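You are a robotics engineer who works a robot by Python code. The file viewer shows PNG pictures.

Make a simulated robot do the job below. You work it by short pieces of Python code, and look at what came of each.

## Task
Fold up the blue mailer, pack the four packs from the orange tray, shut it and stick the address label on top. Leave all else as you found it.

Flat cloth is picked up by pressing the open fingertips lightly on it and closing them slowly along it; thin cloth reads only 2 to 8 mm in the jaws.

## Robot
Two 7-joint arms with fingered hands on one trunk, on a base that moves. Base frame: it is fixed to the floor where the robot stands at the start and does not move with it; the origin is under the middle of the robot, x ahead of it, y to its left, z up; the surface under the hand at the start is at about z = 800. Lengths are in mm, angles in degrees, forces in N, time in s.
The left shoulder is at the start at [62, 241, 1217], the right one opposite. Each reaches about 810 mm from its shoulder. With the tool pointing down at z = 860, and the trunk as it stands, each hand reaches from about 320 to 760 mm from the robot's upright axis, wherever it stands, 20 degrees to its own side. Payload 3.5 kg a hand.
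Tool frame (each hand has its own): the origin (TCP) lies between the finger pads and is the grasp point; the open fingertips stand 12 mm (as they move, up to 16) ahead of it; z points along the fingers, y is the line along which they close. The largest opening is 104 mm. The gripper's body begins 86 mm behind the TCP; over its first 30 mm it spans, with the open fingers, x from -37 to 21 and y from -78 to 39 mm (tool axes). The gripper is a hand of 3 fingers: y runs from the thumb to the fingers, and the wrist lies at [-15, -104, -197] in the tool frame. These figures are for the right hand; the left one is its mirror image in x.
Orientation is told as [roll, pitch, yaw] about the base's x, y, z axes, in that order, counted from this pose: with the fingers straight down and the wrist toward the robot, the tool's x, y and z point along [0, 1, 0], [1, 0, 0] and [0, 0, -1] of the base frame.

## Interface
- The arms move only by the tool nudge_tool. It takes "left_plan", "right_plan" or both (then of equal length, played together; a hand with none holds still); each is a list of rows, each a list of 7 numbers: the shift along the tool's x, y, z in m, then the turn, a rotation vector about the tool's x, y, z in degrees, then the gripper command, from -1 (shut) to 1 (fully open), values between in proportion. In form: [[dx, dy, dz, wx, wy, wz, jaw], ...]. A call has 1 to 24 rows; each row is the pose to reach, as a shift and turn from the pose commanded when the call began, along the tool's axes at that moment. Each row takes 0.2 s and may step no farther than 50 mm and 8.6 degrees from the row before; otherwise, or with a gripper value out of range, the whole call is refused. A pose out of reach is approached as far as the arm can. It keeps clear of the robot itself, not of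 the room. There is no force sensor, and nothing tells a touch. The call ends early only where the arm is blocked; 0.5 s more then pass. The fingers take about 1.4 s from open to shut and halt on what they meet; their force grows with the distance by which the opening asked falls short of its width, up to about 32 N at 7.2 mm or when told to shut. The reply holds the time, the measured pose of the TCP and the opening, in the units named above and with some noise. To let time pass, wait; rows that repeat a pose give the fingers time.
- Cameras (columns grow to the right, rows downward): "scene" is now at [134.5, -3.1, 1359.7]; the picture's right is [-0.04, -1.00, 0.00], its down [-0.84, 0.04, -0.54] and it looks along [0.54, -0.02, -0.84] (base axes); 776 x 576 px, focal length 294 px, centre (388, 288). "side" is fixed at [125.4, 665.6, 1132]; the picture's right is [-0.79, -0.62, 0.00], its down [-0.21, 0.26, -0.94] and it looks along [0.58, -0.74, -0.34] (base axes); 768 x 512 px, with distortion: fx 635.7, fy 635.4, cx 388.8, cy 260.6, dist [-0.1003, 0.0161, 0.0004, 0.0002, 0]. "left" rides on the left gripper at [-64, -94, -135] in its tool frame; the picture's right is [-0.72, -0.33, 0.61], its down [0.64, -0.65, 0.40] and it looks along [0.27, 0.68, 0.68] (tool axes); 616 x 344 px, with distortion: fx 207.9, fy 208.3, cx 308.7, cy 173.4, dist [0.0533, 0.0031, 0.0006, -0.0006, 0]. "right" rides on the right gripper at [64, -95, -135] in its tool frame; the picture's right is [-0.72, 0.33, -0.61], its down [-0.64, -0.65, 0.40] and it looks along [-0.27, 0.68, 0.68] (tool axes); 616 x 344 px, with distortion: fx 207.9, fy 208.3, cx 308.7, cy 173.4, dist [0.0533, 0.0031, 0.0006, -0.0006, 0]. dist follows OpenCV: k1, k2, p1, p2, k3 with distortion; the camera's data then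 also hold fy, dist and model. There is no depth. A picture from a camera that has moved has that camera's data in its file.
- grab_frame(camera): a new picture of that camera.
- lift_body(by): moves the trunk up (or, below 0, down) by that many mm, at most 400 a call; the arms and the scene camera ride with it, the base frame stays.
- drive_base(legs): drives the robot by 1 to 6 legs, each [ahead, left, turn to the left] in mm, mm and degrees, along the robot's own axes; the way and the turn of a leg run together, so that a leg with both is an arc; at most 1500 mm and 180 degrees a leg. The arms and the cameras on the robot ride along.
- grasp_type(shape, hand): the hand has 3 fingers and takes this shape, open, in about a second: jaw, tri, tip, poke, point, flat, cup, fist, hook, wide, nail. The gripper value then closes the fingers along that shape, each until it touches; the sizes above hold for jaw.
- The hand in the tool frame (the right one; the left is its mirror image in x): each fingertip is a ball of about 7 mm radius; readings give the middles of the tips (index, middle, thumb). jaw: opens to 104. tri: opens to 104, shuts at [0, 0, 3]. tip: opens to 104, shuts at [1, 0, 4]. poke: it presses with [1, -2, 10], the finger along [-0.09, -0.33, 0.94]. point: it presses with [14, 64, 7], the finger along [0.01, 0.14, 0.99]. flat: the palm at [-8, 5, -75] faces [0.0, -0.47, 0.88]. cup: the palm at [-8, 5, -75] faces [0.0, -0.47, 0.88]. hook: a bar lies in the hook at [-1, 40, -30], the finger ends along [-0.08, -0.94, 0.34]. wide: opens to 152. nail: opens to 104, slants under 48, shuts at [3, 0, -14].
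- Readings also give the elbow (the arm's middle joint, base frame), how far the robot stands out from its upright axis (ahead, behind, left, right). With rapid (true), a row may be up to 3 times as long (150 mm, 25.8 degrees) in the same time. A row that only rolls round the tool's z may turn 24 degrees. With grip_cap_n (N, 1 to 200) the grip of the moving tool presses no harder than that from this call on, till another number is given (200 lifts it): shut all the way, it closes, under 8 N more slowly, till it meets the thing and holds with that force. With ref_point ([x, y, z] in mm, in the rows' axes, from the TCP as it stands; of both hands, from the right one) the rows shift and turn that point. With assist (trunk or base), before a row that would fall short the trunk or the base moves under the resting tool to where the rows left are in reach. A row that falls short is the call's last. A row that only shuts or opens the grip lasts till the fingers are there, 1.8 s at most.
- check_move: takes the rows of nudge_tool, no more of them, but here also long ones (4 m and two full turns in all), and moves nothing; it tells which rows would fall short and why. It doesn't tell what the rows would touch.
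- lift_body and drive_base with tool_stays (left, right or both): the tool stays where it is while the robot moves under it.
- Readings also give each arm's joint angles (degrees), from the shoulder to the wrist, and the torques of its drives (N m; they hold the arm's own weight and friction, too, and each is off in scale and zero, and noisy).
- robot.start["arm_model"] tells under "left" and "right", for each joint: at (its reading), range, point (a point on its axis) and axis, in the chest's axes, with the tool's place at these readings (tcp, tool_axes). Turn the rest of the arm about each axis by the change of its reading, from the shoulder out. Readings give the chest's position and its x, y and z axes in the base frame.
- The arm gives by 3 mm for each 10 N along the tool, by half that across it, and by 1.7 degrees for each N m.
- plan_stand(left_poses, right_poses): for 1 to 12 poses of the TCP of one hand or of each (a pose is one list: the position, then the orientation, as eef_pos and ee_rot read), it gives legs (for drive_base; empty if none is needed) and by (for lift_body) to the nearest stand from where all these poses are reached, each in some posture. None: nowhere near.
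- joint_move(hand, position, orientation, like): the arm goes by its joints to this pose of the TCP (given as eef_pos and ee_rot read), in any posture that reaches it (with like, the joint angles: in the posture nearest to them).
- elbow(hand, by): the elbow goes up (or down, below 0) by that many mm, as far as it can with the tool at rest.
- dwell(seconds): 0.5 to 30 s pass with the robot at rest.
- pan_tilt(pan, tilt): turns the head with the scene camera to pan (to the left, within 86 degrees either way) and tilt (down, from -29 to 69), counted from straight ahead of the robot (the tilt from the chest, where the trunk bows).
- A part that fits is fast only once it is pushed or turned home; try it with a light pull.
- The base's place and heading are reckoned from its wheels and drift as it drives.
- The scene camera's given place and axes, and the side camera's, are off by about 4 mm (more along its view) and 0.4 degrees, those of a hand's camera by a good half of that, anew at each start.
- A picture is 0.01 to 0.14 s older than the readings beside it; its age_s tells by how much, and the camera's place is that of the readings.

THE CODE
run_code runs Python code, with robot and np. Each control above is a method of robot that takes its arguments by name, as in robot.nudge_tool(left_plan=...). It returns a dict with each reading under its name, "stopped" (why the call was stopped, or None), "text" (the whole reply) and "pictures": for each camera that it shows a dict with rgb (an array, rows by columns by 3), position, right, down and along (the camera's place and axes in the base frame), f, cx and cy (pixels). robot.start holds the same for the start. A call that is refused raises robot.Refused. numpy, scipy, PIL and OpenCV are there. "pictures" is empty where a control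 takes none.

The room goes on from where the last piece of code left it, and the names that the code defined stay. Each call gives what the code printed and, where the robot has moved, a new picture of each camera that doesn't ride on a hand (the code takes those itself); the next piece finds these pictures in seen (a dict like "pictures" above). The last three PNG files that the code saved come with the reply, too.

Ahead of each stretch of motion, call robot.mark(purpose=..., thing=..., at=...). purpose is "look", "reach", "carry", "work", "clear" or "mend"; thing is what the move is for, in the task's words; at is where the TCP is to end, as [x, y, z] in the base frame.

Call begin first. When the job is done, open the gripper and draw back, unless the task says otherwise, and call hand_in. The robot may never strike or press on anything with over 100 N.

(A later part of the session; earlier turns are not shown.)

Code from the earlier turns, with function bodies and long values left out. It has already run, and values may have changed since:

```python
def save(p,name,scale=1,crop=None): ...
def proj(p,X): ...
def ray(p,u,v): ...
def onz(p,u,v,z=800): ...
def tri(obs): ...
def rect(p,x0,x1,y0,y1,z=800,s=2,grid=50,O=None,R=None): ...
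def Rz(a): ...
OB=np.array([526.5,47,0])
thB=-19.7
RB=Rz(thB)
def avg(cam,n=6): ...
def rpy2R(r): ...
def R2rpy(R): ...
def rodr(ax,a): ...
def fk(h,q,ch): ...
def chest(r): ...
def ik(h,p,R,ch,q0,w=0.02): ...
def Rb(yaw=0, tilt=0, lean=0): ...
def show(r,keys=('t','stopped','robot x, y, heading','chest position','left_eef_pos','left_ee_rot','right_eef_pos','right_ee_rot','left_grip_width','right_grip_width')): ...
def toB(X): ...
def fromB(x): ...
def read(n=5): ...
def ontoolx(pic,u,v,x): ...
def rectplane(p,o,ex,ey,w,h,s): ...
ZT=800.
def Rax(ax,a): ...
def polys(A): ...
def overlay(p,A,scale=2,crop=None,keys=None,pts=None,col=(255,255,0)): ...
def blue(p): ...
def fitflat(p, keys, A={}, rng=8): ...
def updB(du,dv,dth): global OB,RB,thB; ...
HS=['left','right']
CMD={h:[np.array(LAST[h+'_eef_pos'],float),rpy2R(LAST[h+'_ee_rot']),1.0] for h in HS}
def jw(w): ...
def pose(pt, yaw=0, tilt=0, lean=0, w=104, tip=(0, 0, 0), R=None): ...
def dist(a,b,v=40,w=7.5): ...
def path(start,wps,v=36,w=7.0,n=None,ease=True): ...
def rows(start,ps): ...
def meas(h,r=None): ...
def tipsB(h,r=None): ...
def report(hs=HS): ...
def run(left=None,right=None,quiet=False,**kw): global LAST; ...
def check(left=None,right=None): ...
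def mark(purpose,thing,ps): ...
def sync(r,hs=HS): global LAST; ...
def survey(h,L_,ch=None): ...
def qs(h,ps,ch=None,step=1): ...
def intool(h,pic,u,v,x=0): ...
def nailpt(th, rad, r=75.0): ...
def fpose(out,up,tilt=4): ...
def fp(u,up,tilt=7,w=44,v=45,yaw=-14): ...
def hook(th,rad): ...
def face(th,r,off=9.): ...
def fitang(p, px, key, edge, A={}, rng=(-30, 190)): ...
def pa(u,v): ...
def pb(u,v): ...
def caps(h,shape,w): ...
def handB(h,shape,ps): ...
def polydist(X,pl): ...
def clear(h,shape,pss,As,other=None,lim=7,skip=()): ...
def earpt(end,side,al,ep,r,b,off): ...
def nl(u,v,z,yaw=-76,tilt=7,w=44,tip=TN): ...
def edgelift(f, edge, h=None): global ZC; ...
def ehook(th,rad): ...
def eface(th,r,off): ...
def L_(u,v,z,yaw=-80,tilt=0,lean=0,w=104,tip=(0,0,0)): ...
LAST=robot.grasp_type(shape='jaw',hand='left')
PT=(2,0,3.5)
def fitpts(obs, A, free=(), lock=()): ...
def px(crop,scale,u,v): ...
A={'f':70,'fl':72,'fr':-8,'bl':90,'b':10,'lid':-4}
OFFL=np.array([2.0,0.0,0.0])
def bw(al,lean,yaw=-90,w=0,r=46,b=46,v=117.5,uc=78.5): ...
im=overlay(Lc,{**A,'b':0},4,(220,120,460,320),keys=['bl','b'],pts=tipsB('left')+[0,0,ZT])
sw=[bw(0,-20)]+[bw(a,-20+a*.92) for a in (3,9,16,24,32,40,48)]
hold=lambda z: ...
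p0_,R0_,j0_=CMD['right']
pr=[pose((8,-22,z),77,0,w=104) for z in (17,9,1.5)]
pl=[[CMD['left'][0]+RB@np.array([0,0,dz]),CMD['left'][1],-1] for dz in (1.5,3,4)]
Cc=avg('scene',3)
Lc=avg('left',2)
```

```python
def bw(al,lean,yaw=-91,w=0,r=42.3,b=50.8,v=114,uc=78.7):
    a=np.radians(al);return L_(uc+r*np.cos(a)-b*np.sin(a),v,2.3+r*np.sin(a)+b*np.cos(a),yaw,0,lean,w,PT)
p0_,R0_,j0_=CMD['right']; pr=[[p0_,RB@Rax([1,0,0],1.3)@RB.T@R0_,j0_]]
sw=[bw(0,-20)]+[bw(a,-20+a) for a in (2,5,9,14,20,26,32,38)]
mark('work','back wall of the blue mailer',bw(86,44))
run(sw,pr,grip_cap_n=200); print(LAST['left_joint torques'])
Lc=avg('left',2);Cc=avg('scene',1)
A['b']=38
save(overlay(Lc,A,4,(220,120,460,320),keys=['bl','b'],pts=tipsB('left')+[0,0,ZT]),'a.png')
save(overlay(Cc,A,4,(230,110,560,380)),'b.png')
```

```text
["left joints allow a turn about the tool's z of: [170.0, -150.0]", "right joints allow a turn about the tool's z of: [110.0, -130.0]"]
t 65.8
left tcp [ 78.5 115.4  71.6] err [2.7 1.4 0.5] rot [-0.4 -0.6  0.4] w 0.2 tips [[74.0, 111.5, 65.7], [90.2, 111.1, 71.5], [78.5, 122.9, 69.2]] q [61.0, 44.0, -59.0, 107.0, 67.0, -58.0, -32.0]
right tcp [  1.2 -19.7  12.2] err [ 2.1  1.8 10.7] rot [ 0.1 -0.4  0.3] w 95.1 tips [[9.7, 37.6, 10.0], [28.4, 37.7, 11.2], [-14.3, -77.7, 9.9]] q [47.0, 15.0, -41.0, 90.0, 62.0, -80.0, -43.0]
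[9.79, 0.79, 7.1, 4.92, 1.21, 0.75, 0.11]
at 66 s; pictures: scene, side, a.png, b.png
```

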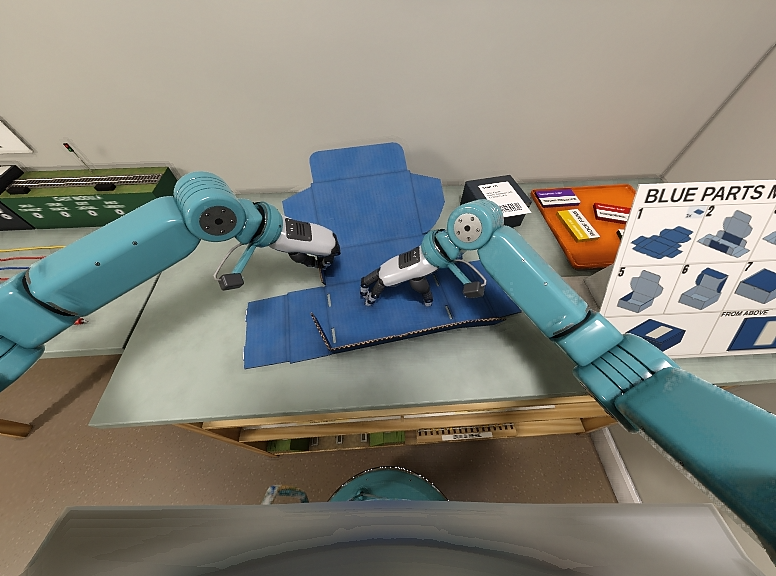

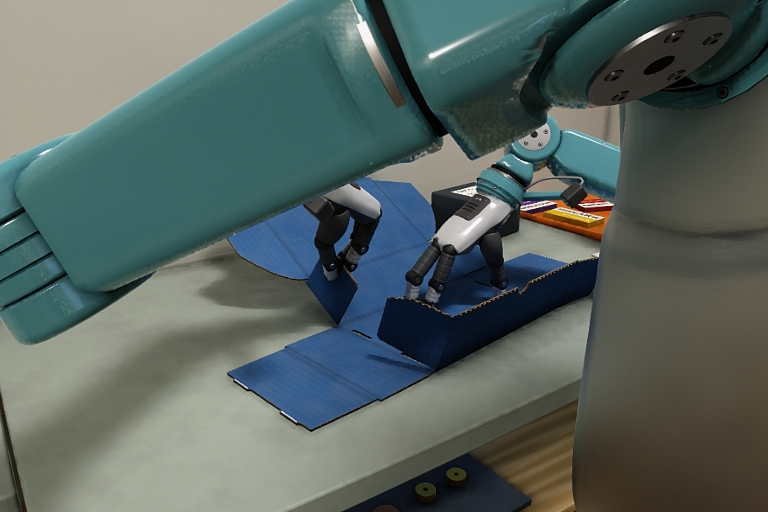

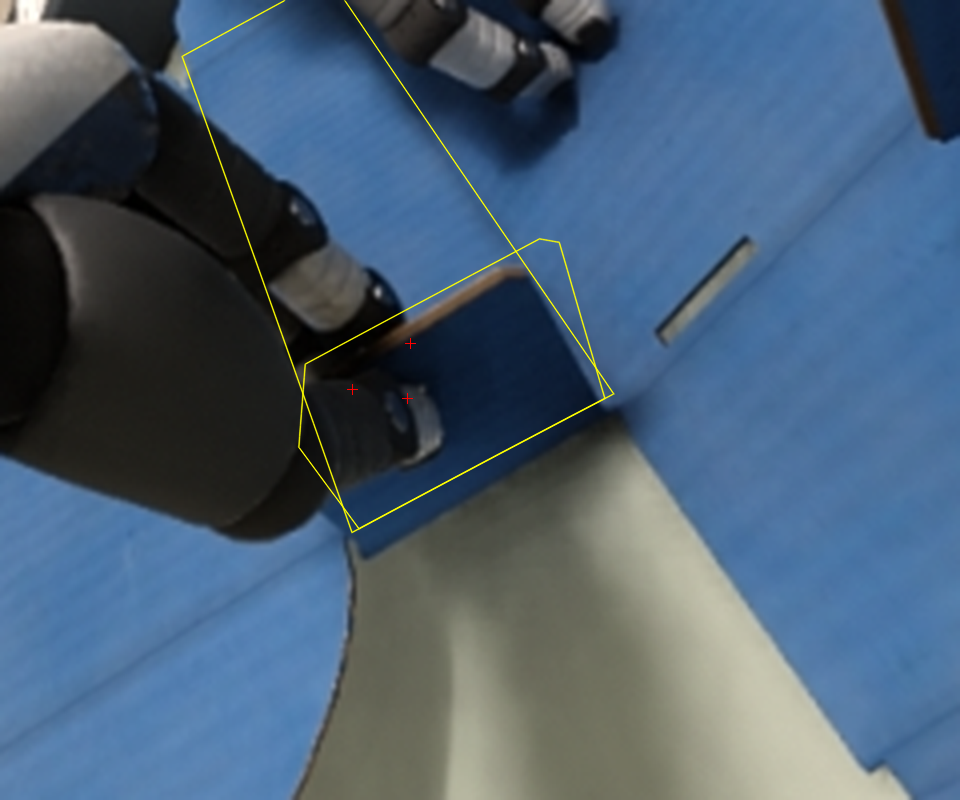

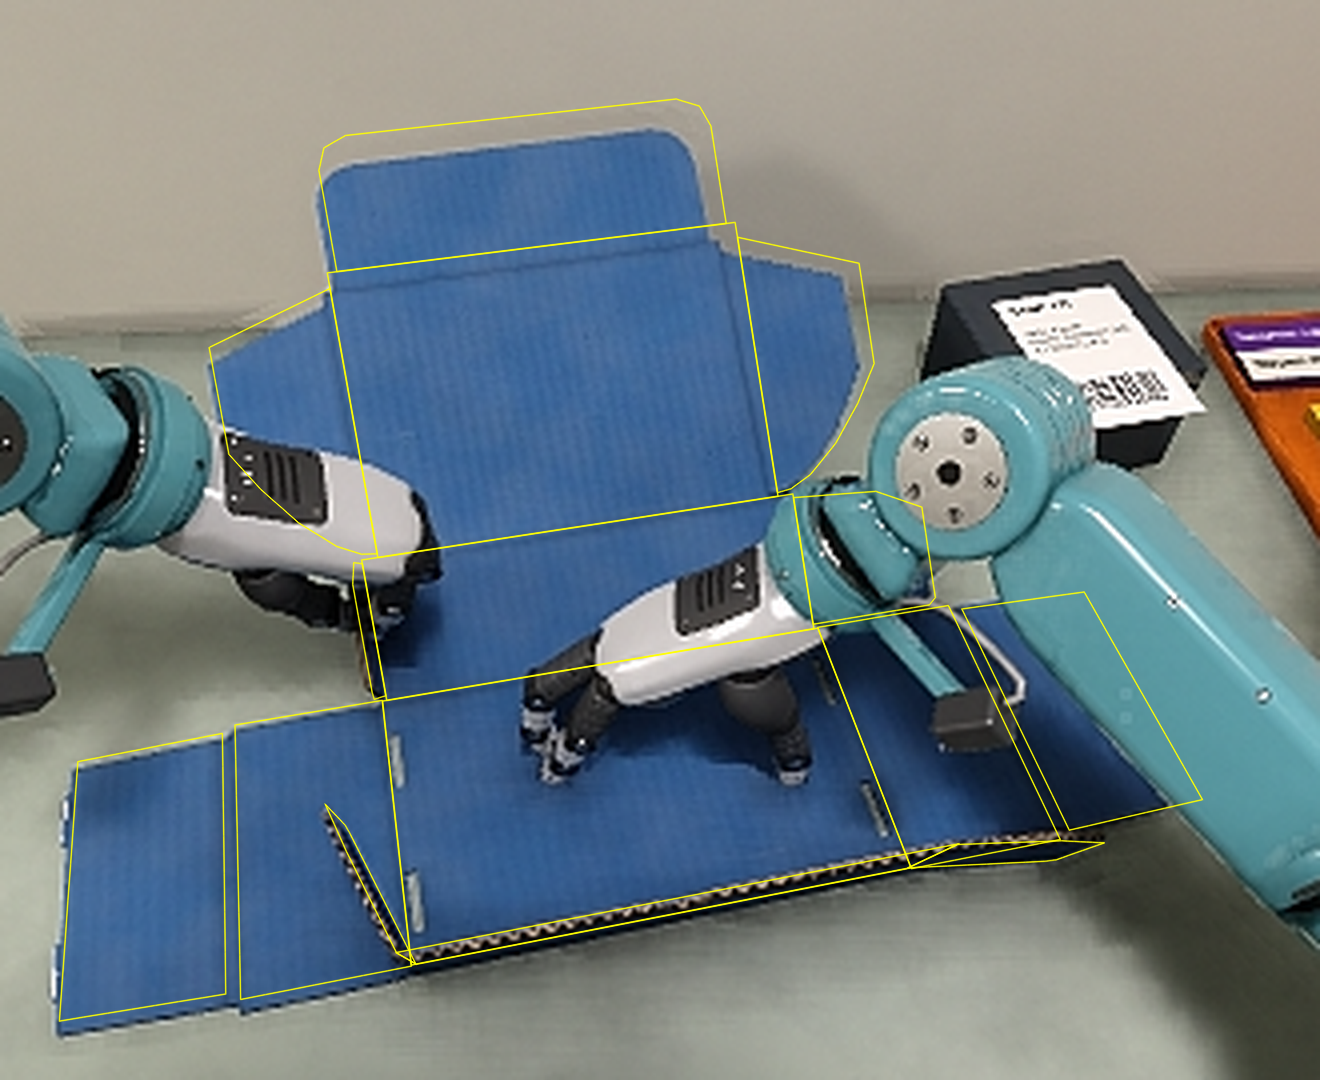

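```python
Cc=avg('scene',2)
x,n,s=fitflat(Cc,['ol','il','or','ir'],A);print(x,n,s);updB(*x[:3])
P_=toB(CMD['left'][0]+CMD['left'][1]@PT)+OFFL-[0,0,ZT];print(P_,R2rpy(RB.T@CMD['left'][1]))
du,dz=P_[0]-78.7,P_[2]-2.3;a0=np.radians(35.5)
rr=du*np.cos(a0)+dz*np.sin(a0);bb=-du*np.sin(a0)+dz*np.cos(a0);print(rr,bb)
b2=lambda a,ln,yaw=-91:bw(a,ln,yaw=yaw,r=rr,b=bb,v=P_[1])
sw=[b2(a,ln) for a,ln in ((39,21.5),(45,27.5),(51,33.5),(57,39.5),(62,44))]
run(sw,quiet=True)
sw=[b2(a,ln) for a,ln in ((64,45),(69,45),(75,45),(81,45),(85,45))]
run(sw,grip_cap_n=12); print(LAST['left_joint torques'])
Lc=avg('left',2);Cc=avg('scene',2);Sc=avg('side',1)
A.update(b=84,lid=-5)
save(overlay(Lc,A,3,(200,40,560,344),keys=['bl','b','fl'],pts=tipsB('left')+[0,0,ZT]),'a.png')
save(overlay(Cc,A,3.5,(230,80,560,380)),'b.png')
```

```text
[-2.23  0.52  0.72  1.51] 95 1.81
B [515.6  46.8   0. ] -7.59
[ 84.40685172 112.45335106  68.37342669] [ 18.     0.   -91.72]
43.0150707220296 50.47741635495153
["left joints allow a turn about the tool's z of: [240.0, -100.0]"]
["left joints allow a turn about the tool's z of: [240.0, -100.0]"]
t 71.6
left tcp [ 30.2 113.8  55.1] err [3.9 1.3 4.5] rot [-0.4 -0.9 -0.2] w 0.2 tips [[27.9, 109.6, 48.6], [41.0, 107.9, 61.1], [33.2, 122.6, 52.9]] q [41.0, 48.0, -61.0, 130.0, 14.0, -52.0, -15.0]
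right tcp [  3.4 -21.2  13.6] err [ 2.3  0.8 12.1] rot [ 0.6 -0.5  0. ] w 94.3 tips [[12.9, 36.0, 11.9], [30.9, 31.9, 11.4], [-13.2, -77.5, 10.7]] q [46.0, 15.0, -41.0, 90.0, 62.0, -80.0, -43.0]
[4.08, 2.22, 2.87, 5.77, 0.89, 0.75, 0.29]
at 72 s; pictures: scene, side, a.png, b.png
```

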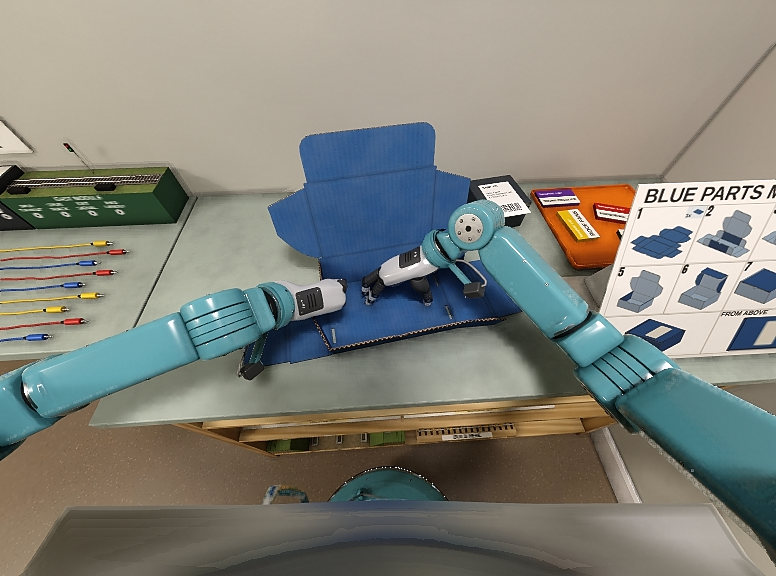

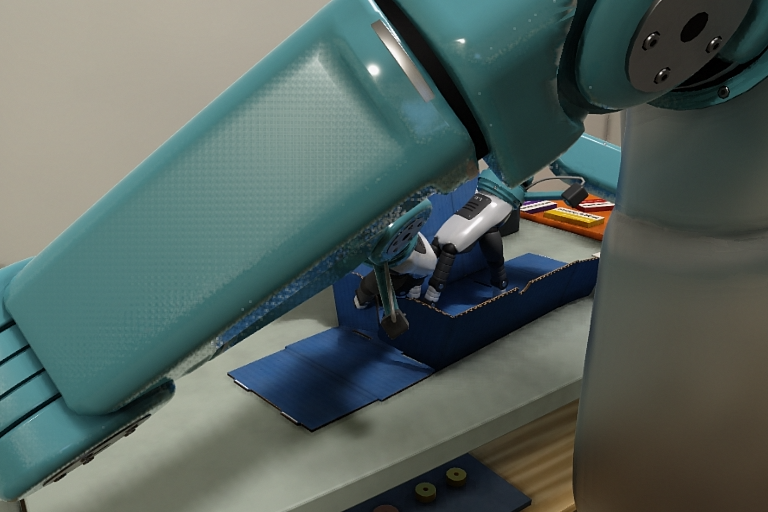

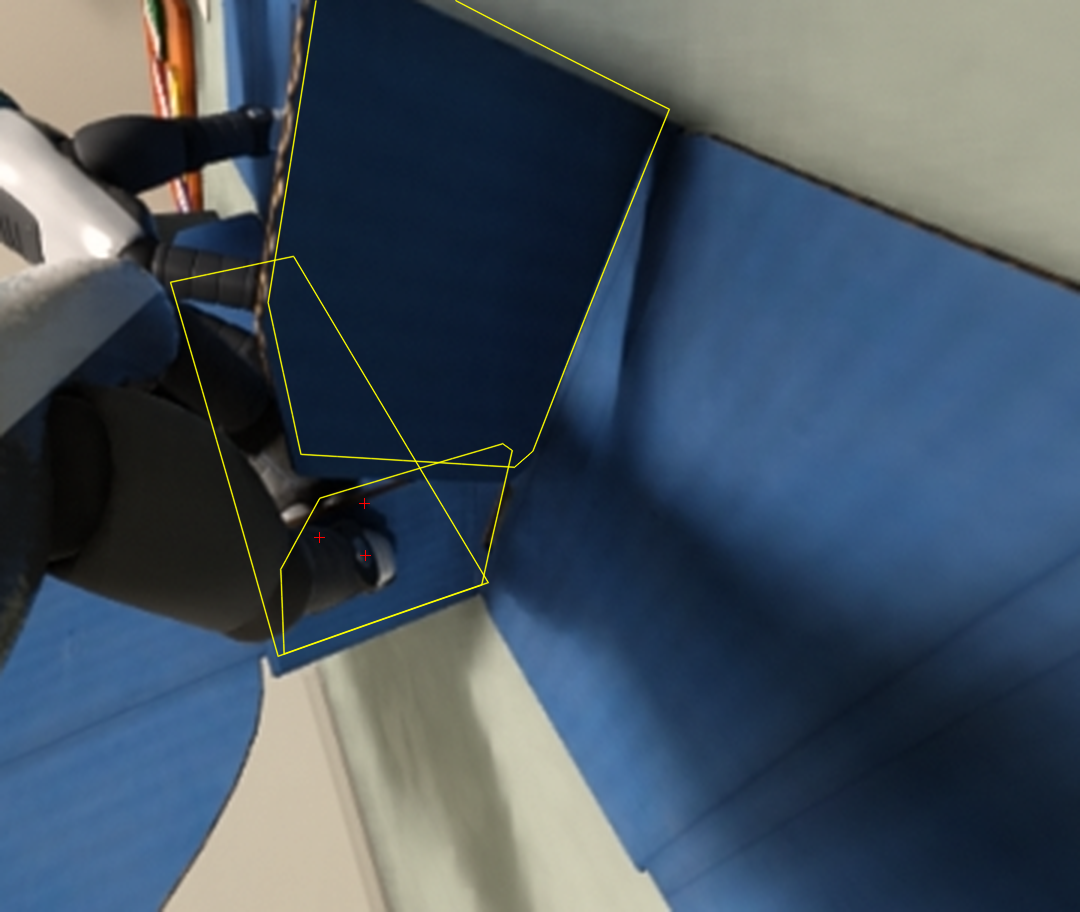

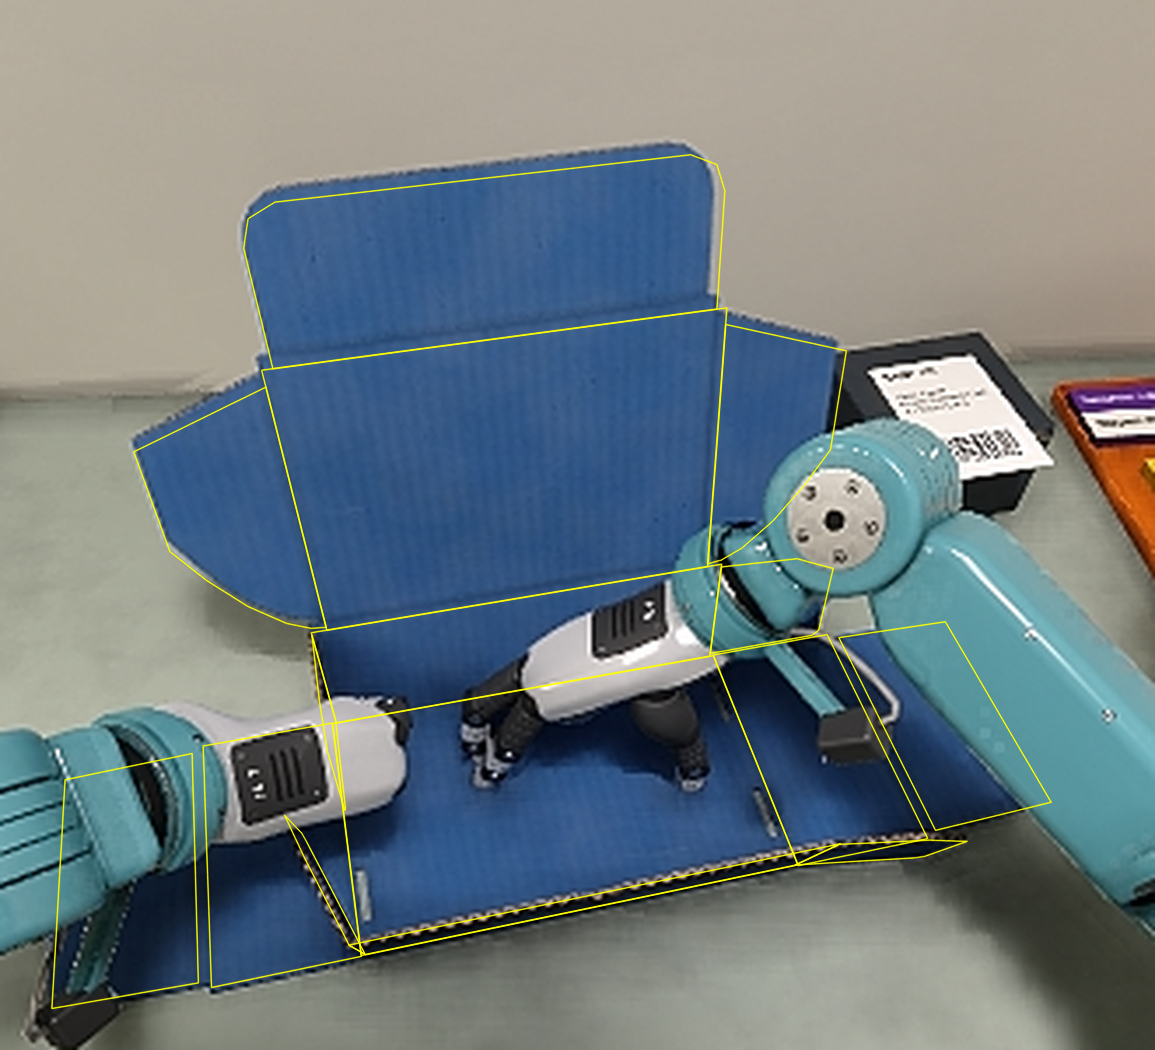

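```python
def robotpose(r=None):
    x,y,hd=(r or LAST)['robot x, y, heading'];return np.array([x,y,0.]),hd
rp,hd=robotpose();print(Rz(hd).T@(OB-rp),thB-hd)
def rigid(ps,f,d,dth,dz=0):
    R=Rz(dth*f);return [OB+R@(ps[0]-OB)+d*f+[0,0,dz],R@ps[1],ps[2]]
tgt=rp+Rz(hd)@[482,0,0];d=tgt-OB;dth=hd-thB
fs=[0,0,.08,.25,.5,.75,.92,1]
pl=[rigid(CMD['left'],f,d,dth,dz) for f,dz in zip(fs,[1]+[2]*7)]
pr=[rigid(CMD['right'],f,d,dth,dz) for f,dz in zip(fs,[5]+[8.5]*7)]
check(pl,pr)
mark('carry','blue mailer',[pl[-1][0]+Rz(hd)@[-9,165,0]])
run(pl,pr,grip_cap_n=200)
OB=tgt;thB=hd;RB=Rz(thB)
def drive(legs,carry=True,**kw):
    global LAST,OB,thB,RB
    p1,h1=robotpose();r=robot.drive_base(legs=legs,**kw);LAST=r;p2,h2=robotpose();R=Rz(h2-h1)
    print('stopped',r['stopped'],r['robot x, y, heading'])
    if not kw.get('tool_stays'):
        for h in HS: CMD[h][0]=p2+R@(CMD[h][0]-p1);CMD[h][1]=R@CMD[h][1]
    if carry: OB=p2+R@(OB-p1);thB+=h2-h1;RB=Rz(thB)
drive([[-9,165,0]])
Cc=avg('scene',3)
for i in range(2):
    x,n,s=fitflat(Cc,['ol','il','or','ir'],A,rng=12 if i==0 else 7);print(x,n,s);updB(*x[:3])
report()
A.update(b=81)
save(overlay(Cc,A,3.5,(230,80,560,380)),'b.png')
```

```text
[463.51495925  -3.03480705   0.        ] 12.509999999999998
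left 8 ['every row is in reach']
right 8 ['every row is in reach']
["left joints allow a turn about the tool's z of: [230.0, -80.0]", "right joints allow a turn about the tool's z of: [100.0, -100.0]"]
t 76.4
left tcp [ 68.1 102.5  57.8] err [-0.6 -0.6  5.2] rot [-0.8 -0.2 -0.3] w 0.2 tips [[65.2, 100.1, 50.8], [77.4, 96.4, 63.6], [70.6, 109.4, 53.8]] q [56.0, 51.0, -70.0, 119.0, 39.0, -36.0, -33.0]
right tcp [ 16.4 -22.8  12.5] err [ 1.4 -0.1  2.5] rot [0.2 0.1 0.1] w 93.4 tips [[38.1, 30.9, 10.3], [53.7, 24.0, 9.0], [-10.3, -70.8, 9.2]] q [45.0, 15.0, -40.0, 93.0, 54.0, -78.0, -30.0]
stopped None [128.1, 370.7, -20.5]
[ 4.34 -6.87 -0.35 -0.  ] 4 3.66
B [581.2 193.9   0. ] -20.85
[ 1.29 -2.05  0.37  2.56] 6 1.65
B [581.7 191.6   0. ] -20.48
left tcp [ 23.2 126.5  57.4] err [2.5 5.1 4.8] rot [-0.8 -0.4  0. ] w 0.2 tips [[21.5, 124.3, 50.6], [32.6, 123.5, 61.7], [25.8, 135.3, 55.0]] q [56.0, 52.0, -70.0, 119.0, 39.0, -35.0, -33.0]
right tcp [-0.1 -6.7 13. ] err [4.5 6.3 3. ] rot [0.2 0.2 0.3] w 91.3 tips [[9.2, 50.5, 10.8], [26.1, 47.1, 9.5], [-15.9, -58.1, 11.3]] q [45.0, 15.0, -40.0, 93.0, 54.0, -78.0, -30.0]
at 79 s; pictures: scene, side, b.png
```

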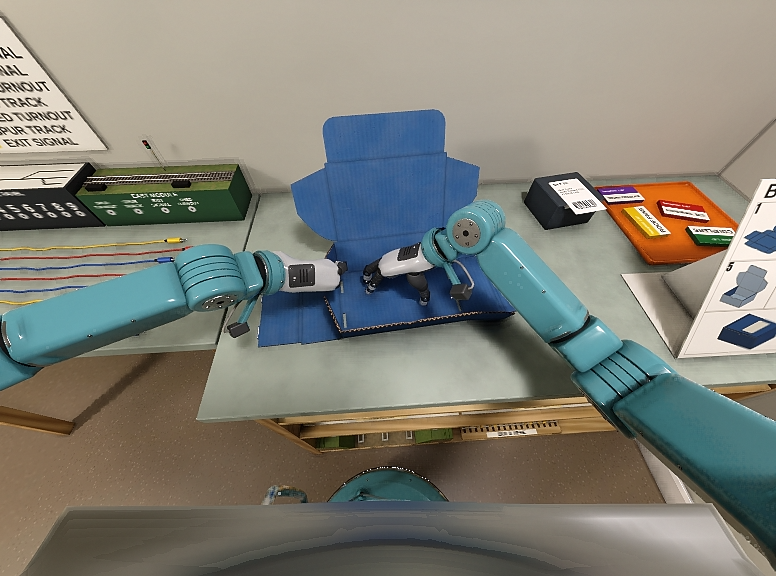

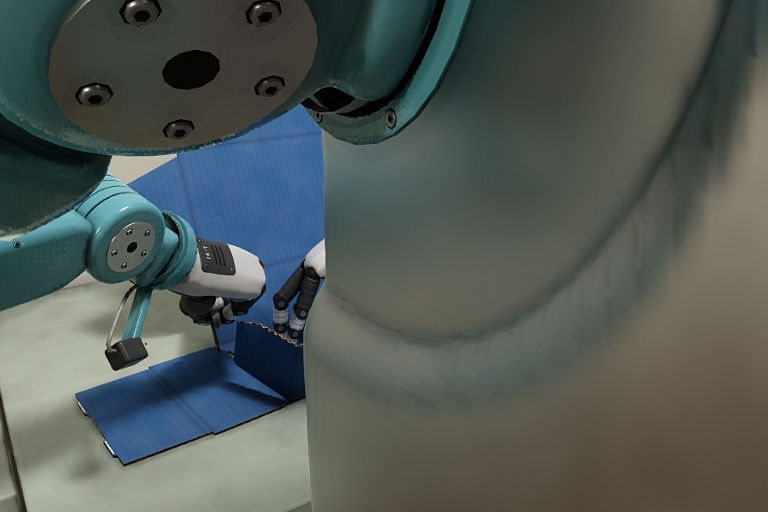

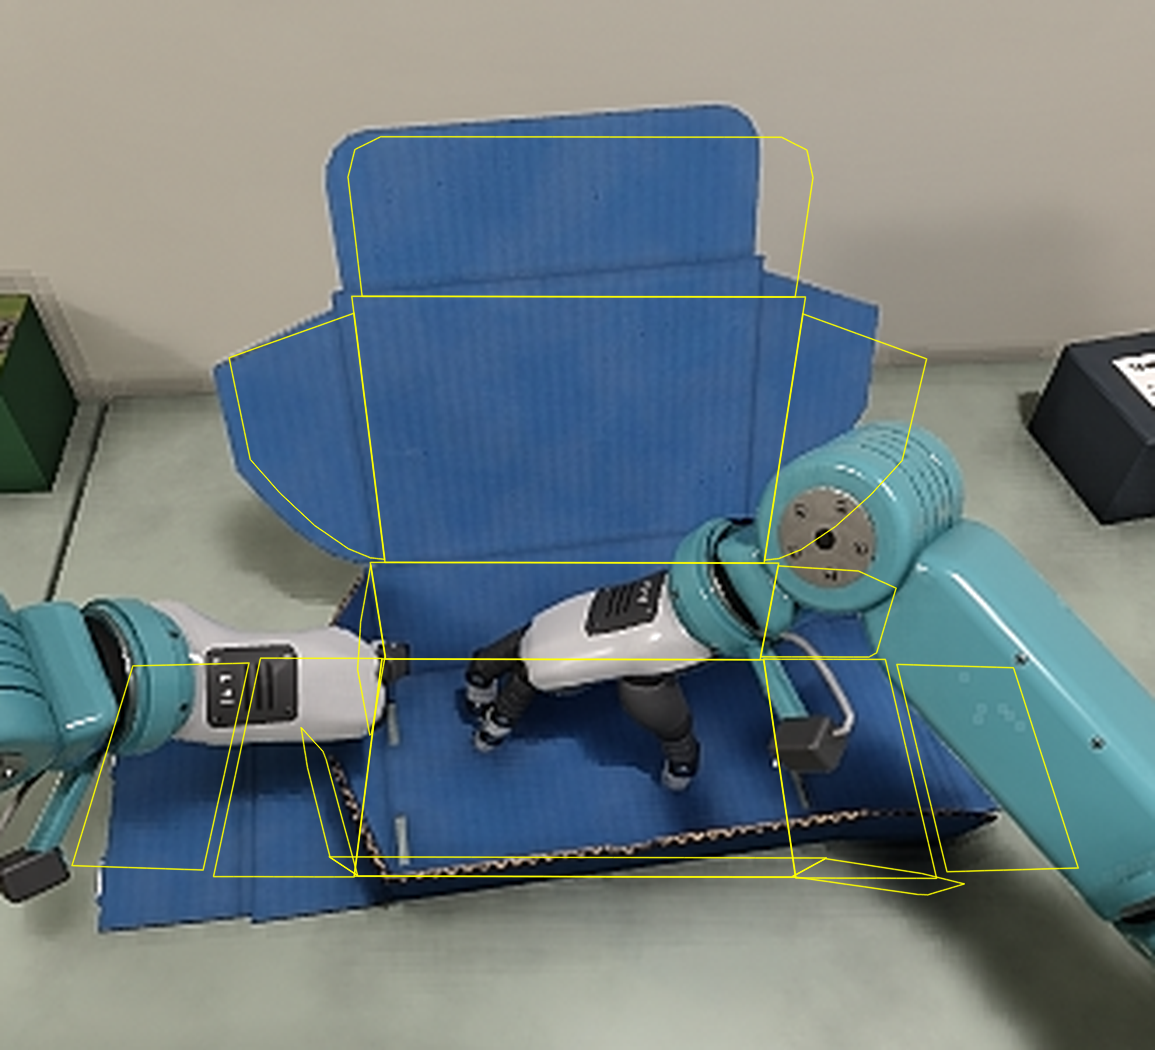

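```python
cr=(230,80);q_=lambda u,v:px(cr,3.5,u,v)
x=fitpts([(Cc,q_(100,930),'il',1),(Cc,q_(252,921),'ol',1),(Cc,q_(334,292),'lid',2),(Cc,q_(764,256),'lid',1),(Cc,q_(215,368),'dl',6),(Cc,q_(878,306),'dr',6),(Cc,q_(362,565),'b',2),(Cc,q_(386,880),'f',2),(Cc,q_(998,815),'fr',3)],A,free=['b','lid','f','fr'])
updB(*x[:3]);A.update(b=x[3],lid=x[4],f=x[5],fr=x[6])
report();rp,hd=robotpose();print(Rz(hd).T@(OB-rp),thB-hd)
Lc=avg('left',2);Rc=avg('right',2);Sc=avg('side',2)
save(overlay(Cc,A,3.5,(230,80,560,380)),'a.png')
save(overlay(Sc,A,4,(60,230,320,480),pts=tipsB('left')+[0,0,ZT]),'b.png')
save(overlay(Rc,A,2.3),'c.png')
print(LAST['left_joint torques'],LAST['right_joint torques'])
```

```text
fit [  4.9 -11.    9. ] {'b': np.float64(68.1), 'lid': np.float64(3.1), 'f': np.float64(70.2), 'fr': np.float64(-6.0)} res [0.2, -0.2, 0.1, -0.5, 0.2, 0.8, -0.5, 0.4, 0.1, 0.1, -0.5, 0.2, 0.9, 0.3, 0.1, -0.0, -0.3, 0.0]
B [582.5 179.6   0. ] -11.48
left tcp [ 39.6 132.9  57.4] err [3.2 4.6 4.8] rot [-0.9 -0.3  0. ] w 0.2 tips [[37.6, 131.0, 50.6], [48.4, 128.5, 61.7], [43.5, 141.1, 55.0]] q [56.0, 52.0, -70.0, 119.0, 39.0, -35.0, -33.0]
right tcp [-4.2  5.  13. ] err [5.4 5.5 3. ] rot [0.2 0.2 0.3] w 91.3 tips [[13.9, 60.0, 10.8], [30.0, 54.1, 9.5], [-27.9, -43.3, 11.3]] q [45.0, 15.0, -40.0, 93.0, 54.0, -78.0, -30.0]
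[492.51366    -19.87639152   0.        ] 9.023103351363432
[5.32, 3.78, 4.48, 1.49, -0.13, -0.3, 0.13] [9.04, 1.58, 1.98, 2.81, 0.07, -0.01, 0.06]
at 79 s; pictures: a.png, b.png, c.png
```

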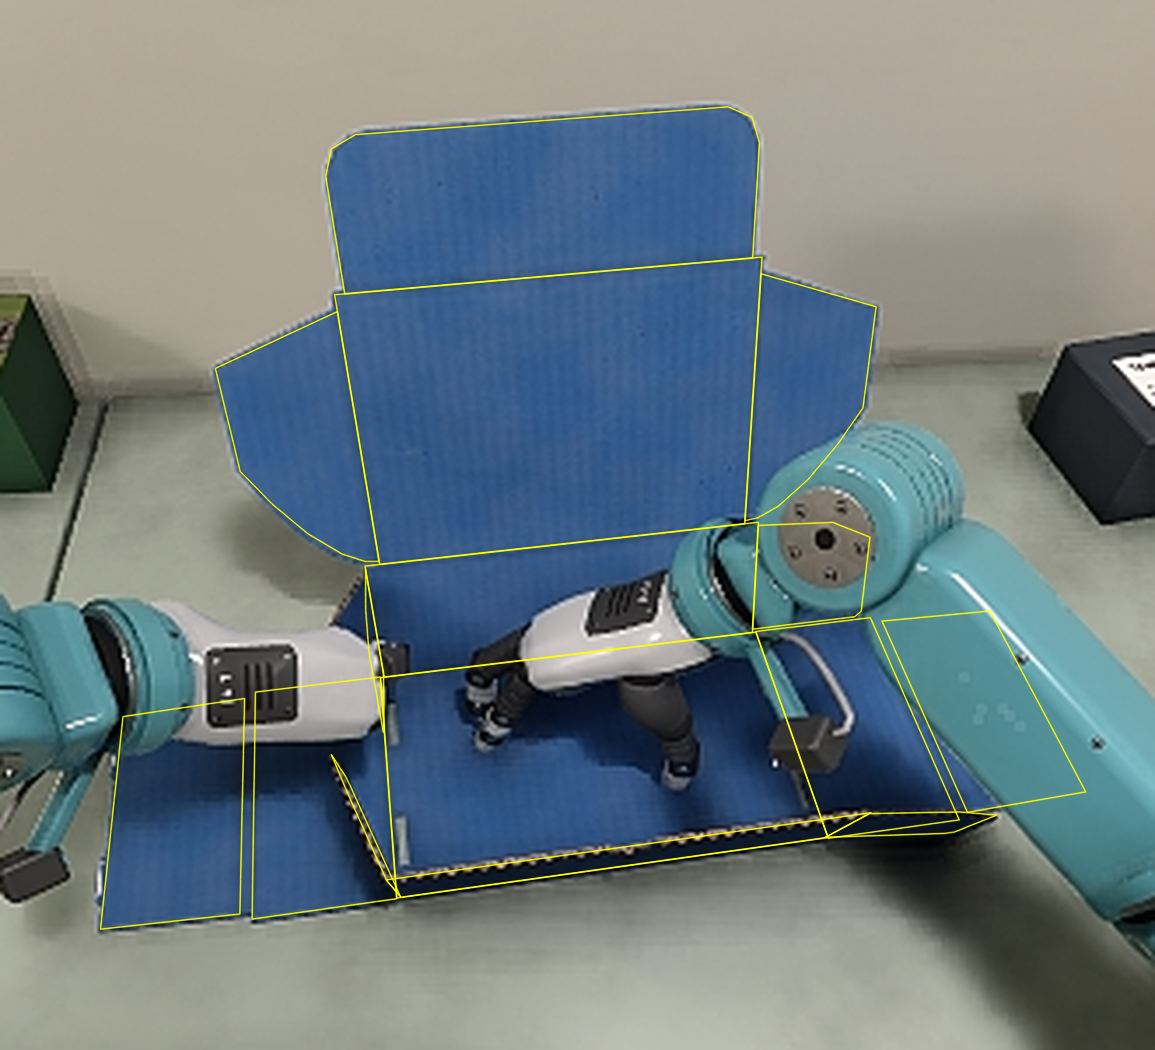

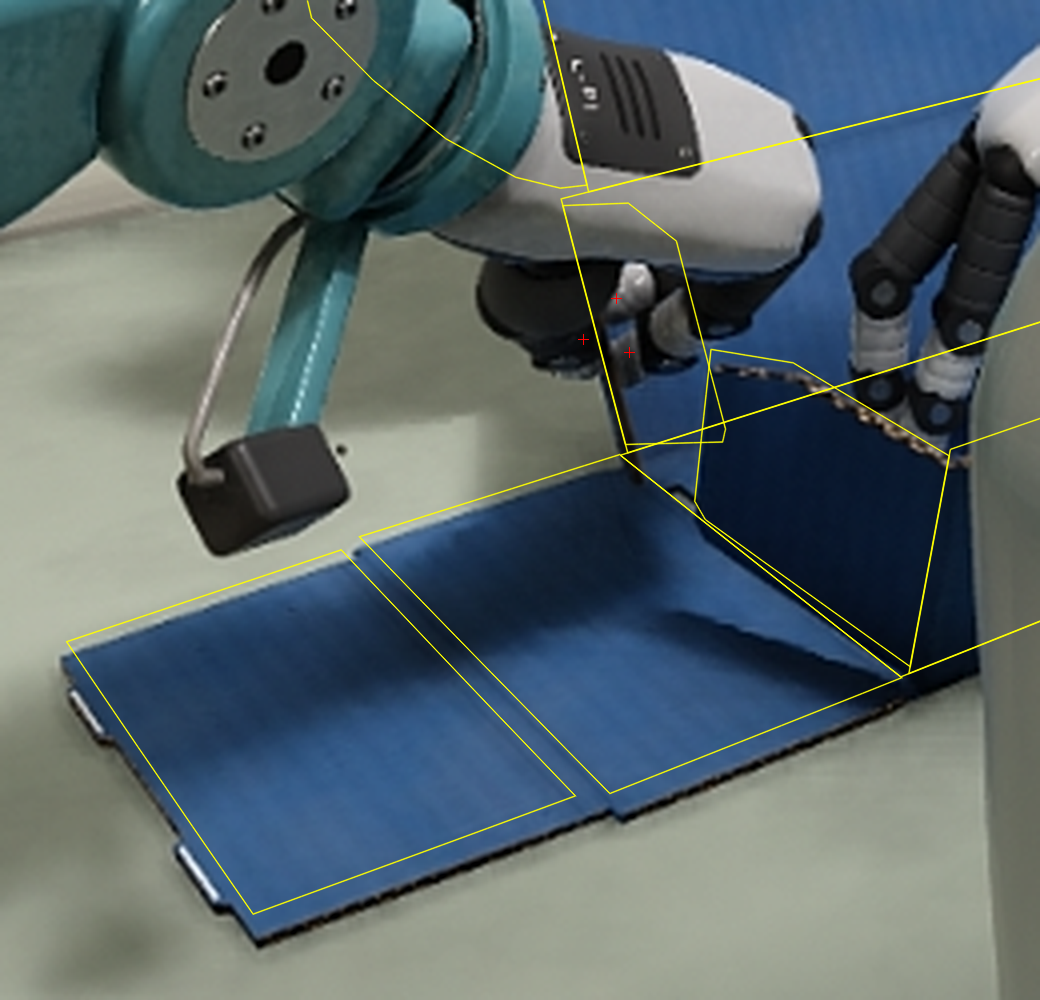

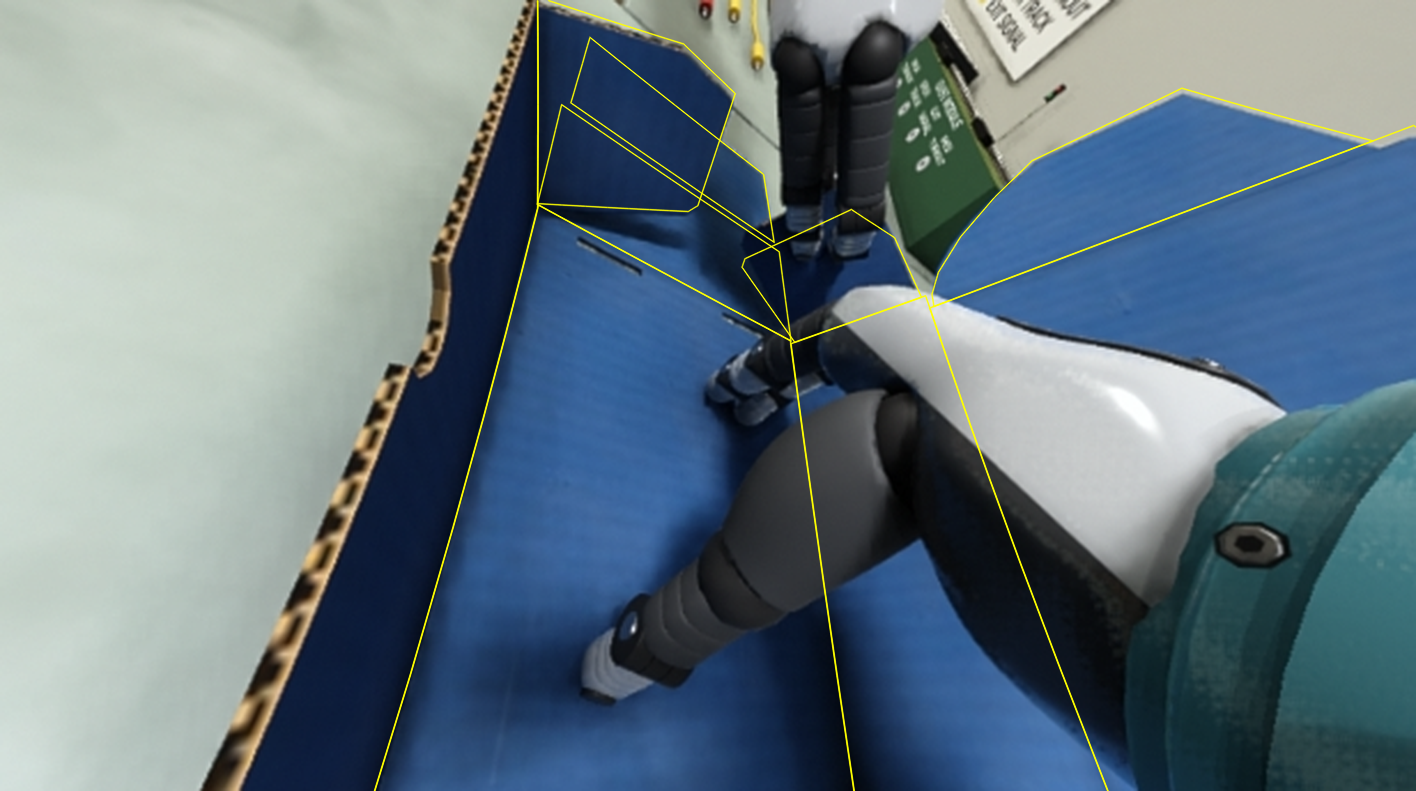

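```python
for h in HS:
    p,R=meas(h);e=p-CMD[h][0];CMD[h][0]=CMD[h][0]+np.array([e[0],e[1],0])
OFFL=np.zeros(3)
pr=[[CMD['right'][0]+[0,0,-z],CMD['right'][1],CMD['right'][2]] for z in (3,6.5)]
print(toB(CMD['left'][0]+CMD['left'][1]@PT),R2rpy(RB.T@CMD['left'][1]))
hp=lambda u,v,z,ln,yaw=-90:L_(u,v,z,yaw,0,ln,0,PT)
pl=[CMD['left']]*2+path(CMD['left'],[hp(39,124,49,42,-94),hp(32,117,41,35),hp(30,115.5,35,28)],v=7,w=4.5)
clear('left','jaw',pl[-3:],{**A,'b':90},('right','jaw',CMD['right']),skip=['bl'],lim=15)
check(pl)
mark('work','back wall of the blue mailer',pl)
run(pl,pr,grip_cap_n=12)
Cc=avg('scene',3);Rc=avg('right',2);Sc=avg('side',2)
A.update(b=90,lid=-2)
save(overlay(Cc,A,3.5,(230,80,560,380)),'a.png')
save(overlay(Sc,A,4,(60,230,320,480),pts=tipsB('left')+[0,0,ZT],keys=['bl']),'b.png')
save(overlay(Rc,A,4,(200,0,540,200),keys=['bl','fl','floor']),'c.png')
```

```text
[ 43.40814298 132.25571699 851.55078211] [  45.            0.         -100.02310335]
0 other:middle-middle 12
1 other:middle-middle 10
2 other:middle-middle 9
left 8 ['every row is in reach']
["left joints allow a turn about the tool's z of: [220.0, -120.0]", "right joints allow a turn about the tool's z of: [100.0, -90.0]"]
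t 81.0
left tcp [ 26.5 114.8  47.6] err [-0.1 -0.7 10.4] rot [-0.7 -1.  -0. ] w 0.2 tips [[21.2, 111.5, 40.4], [38.8, 110.1, 50.3], [28.2, 123.5, 44.7]] q [58.0, 43.0, -67.0, 115.0, 46.0, -51.0, -22.0]
right tcp [-4.2  5.8 12.8] err [0.  0.8 9.3] rot [ 0.6 -0.2  0.1] w 97.4 tips [[14.1, 60.7, 11.1], [30.2, 54.8, 9.9], [-29.7, -48.4, 9.9]] q [44.0, 15.0, -40.0, 93.0, 54.0, -77.0, -30.0]
at 82 s; pictures: scene, side, a.png, b.png, c.png
```

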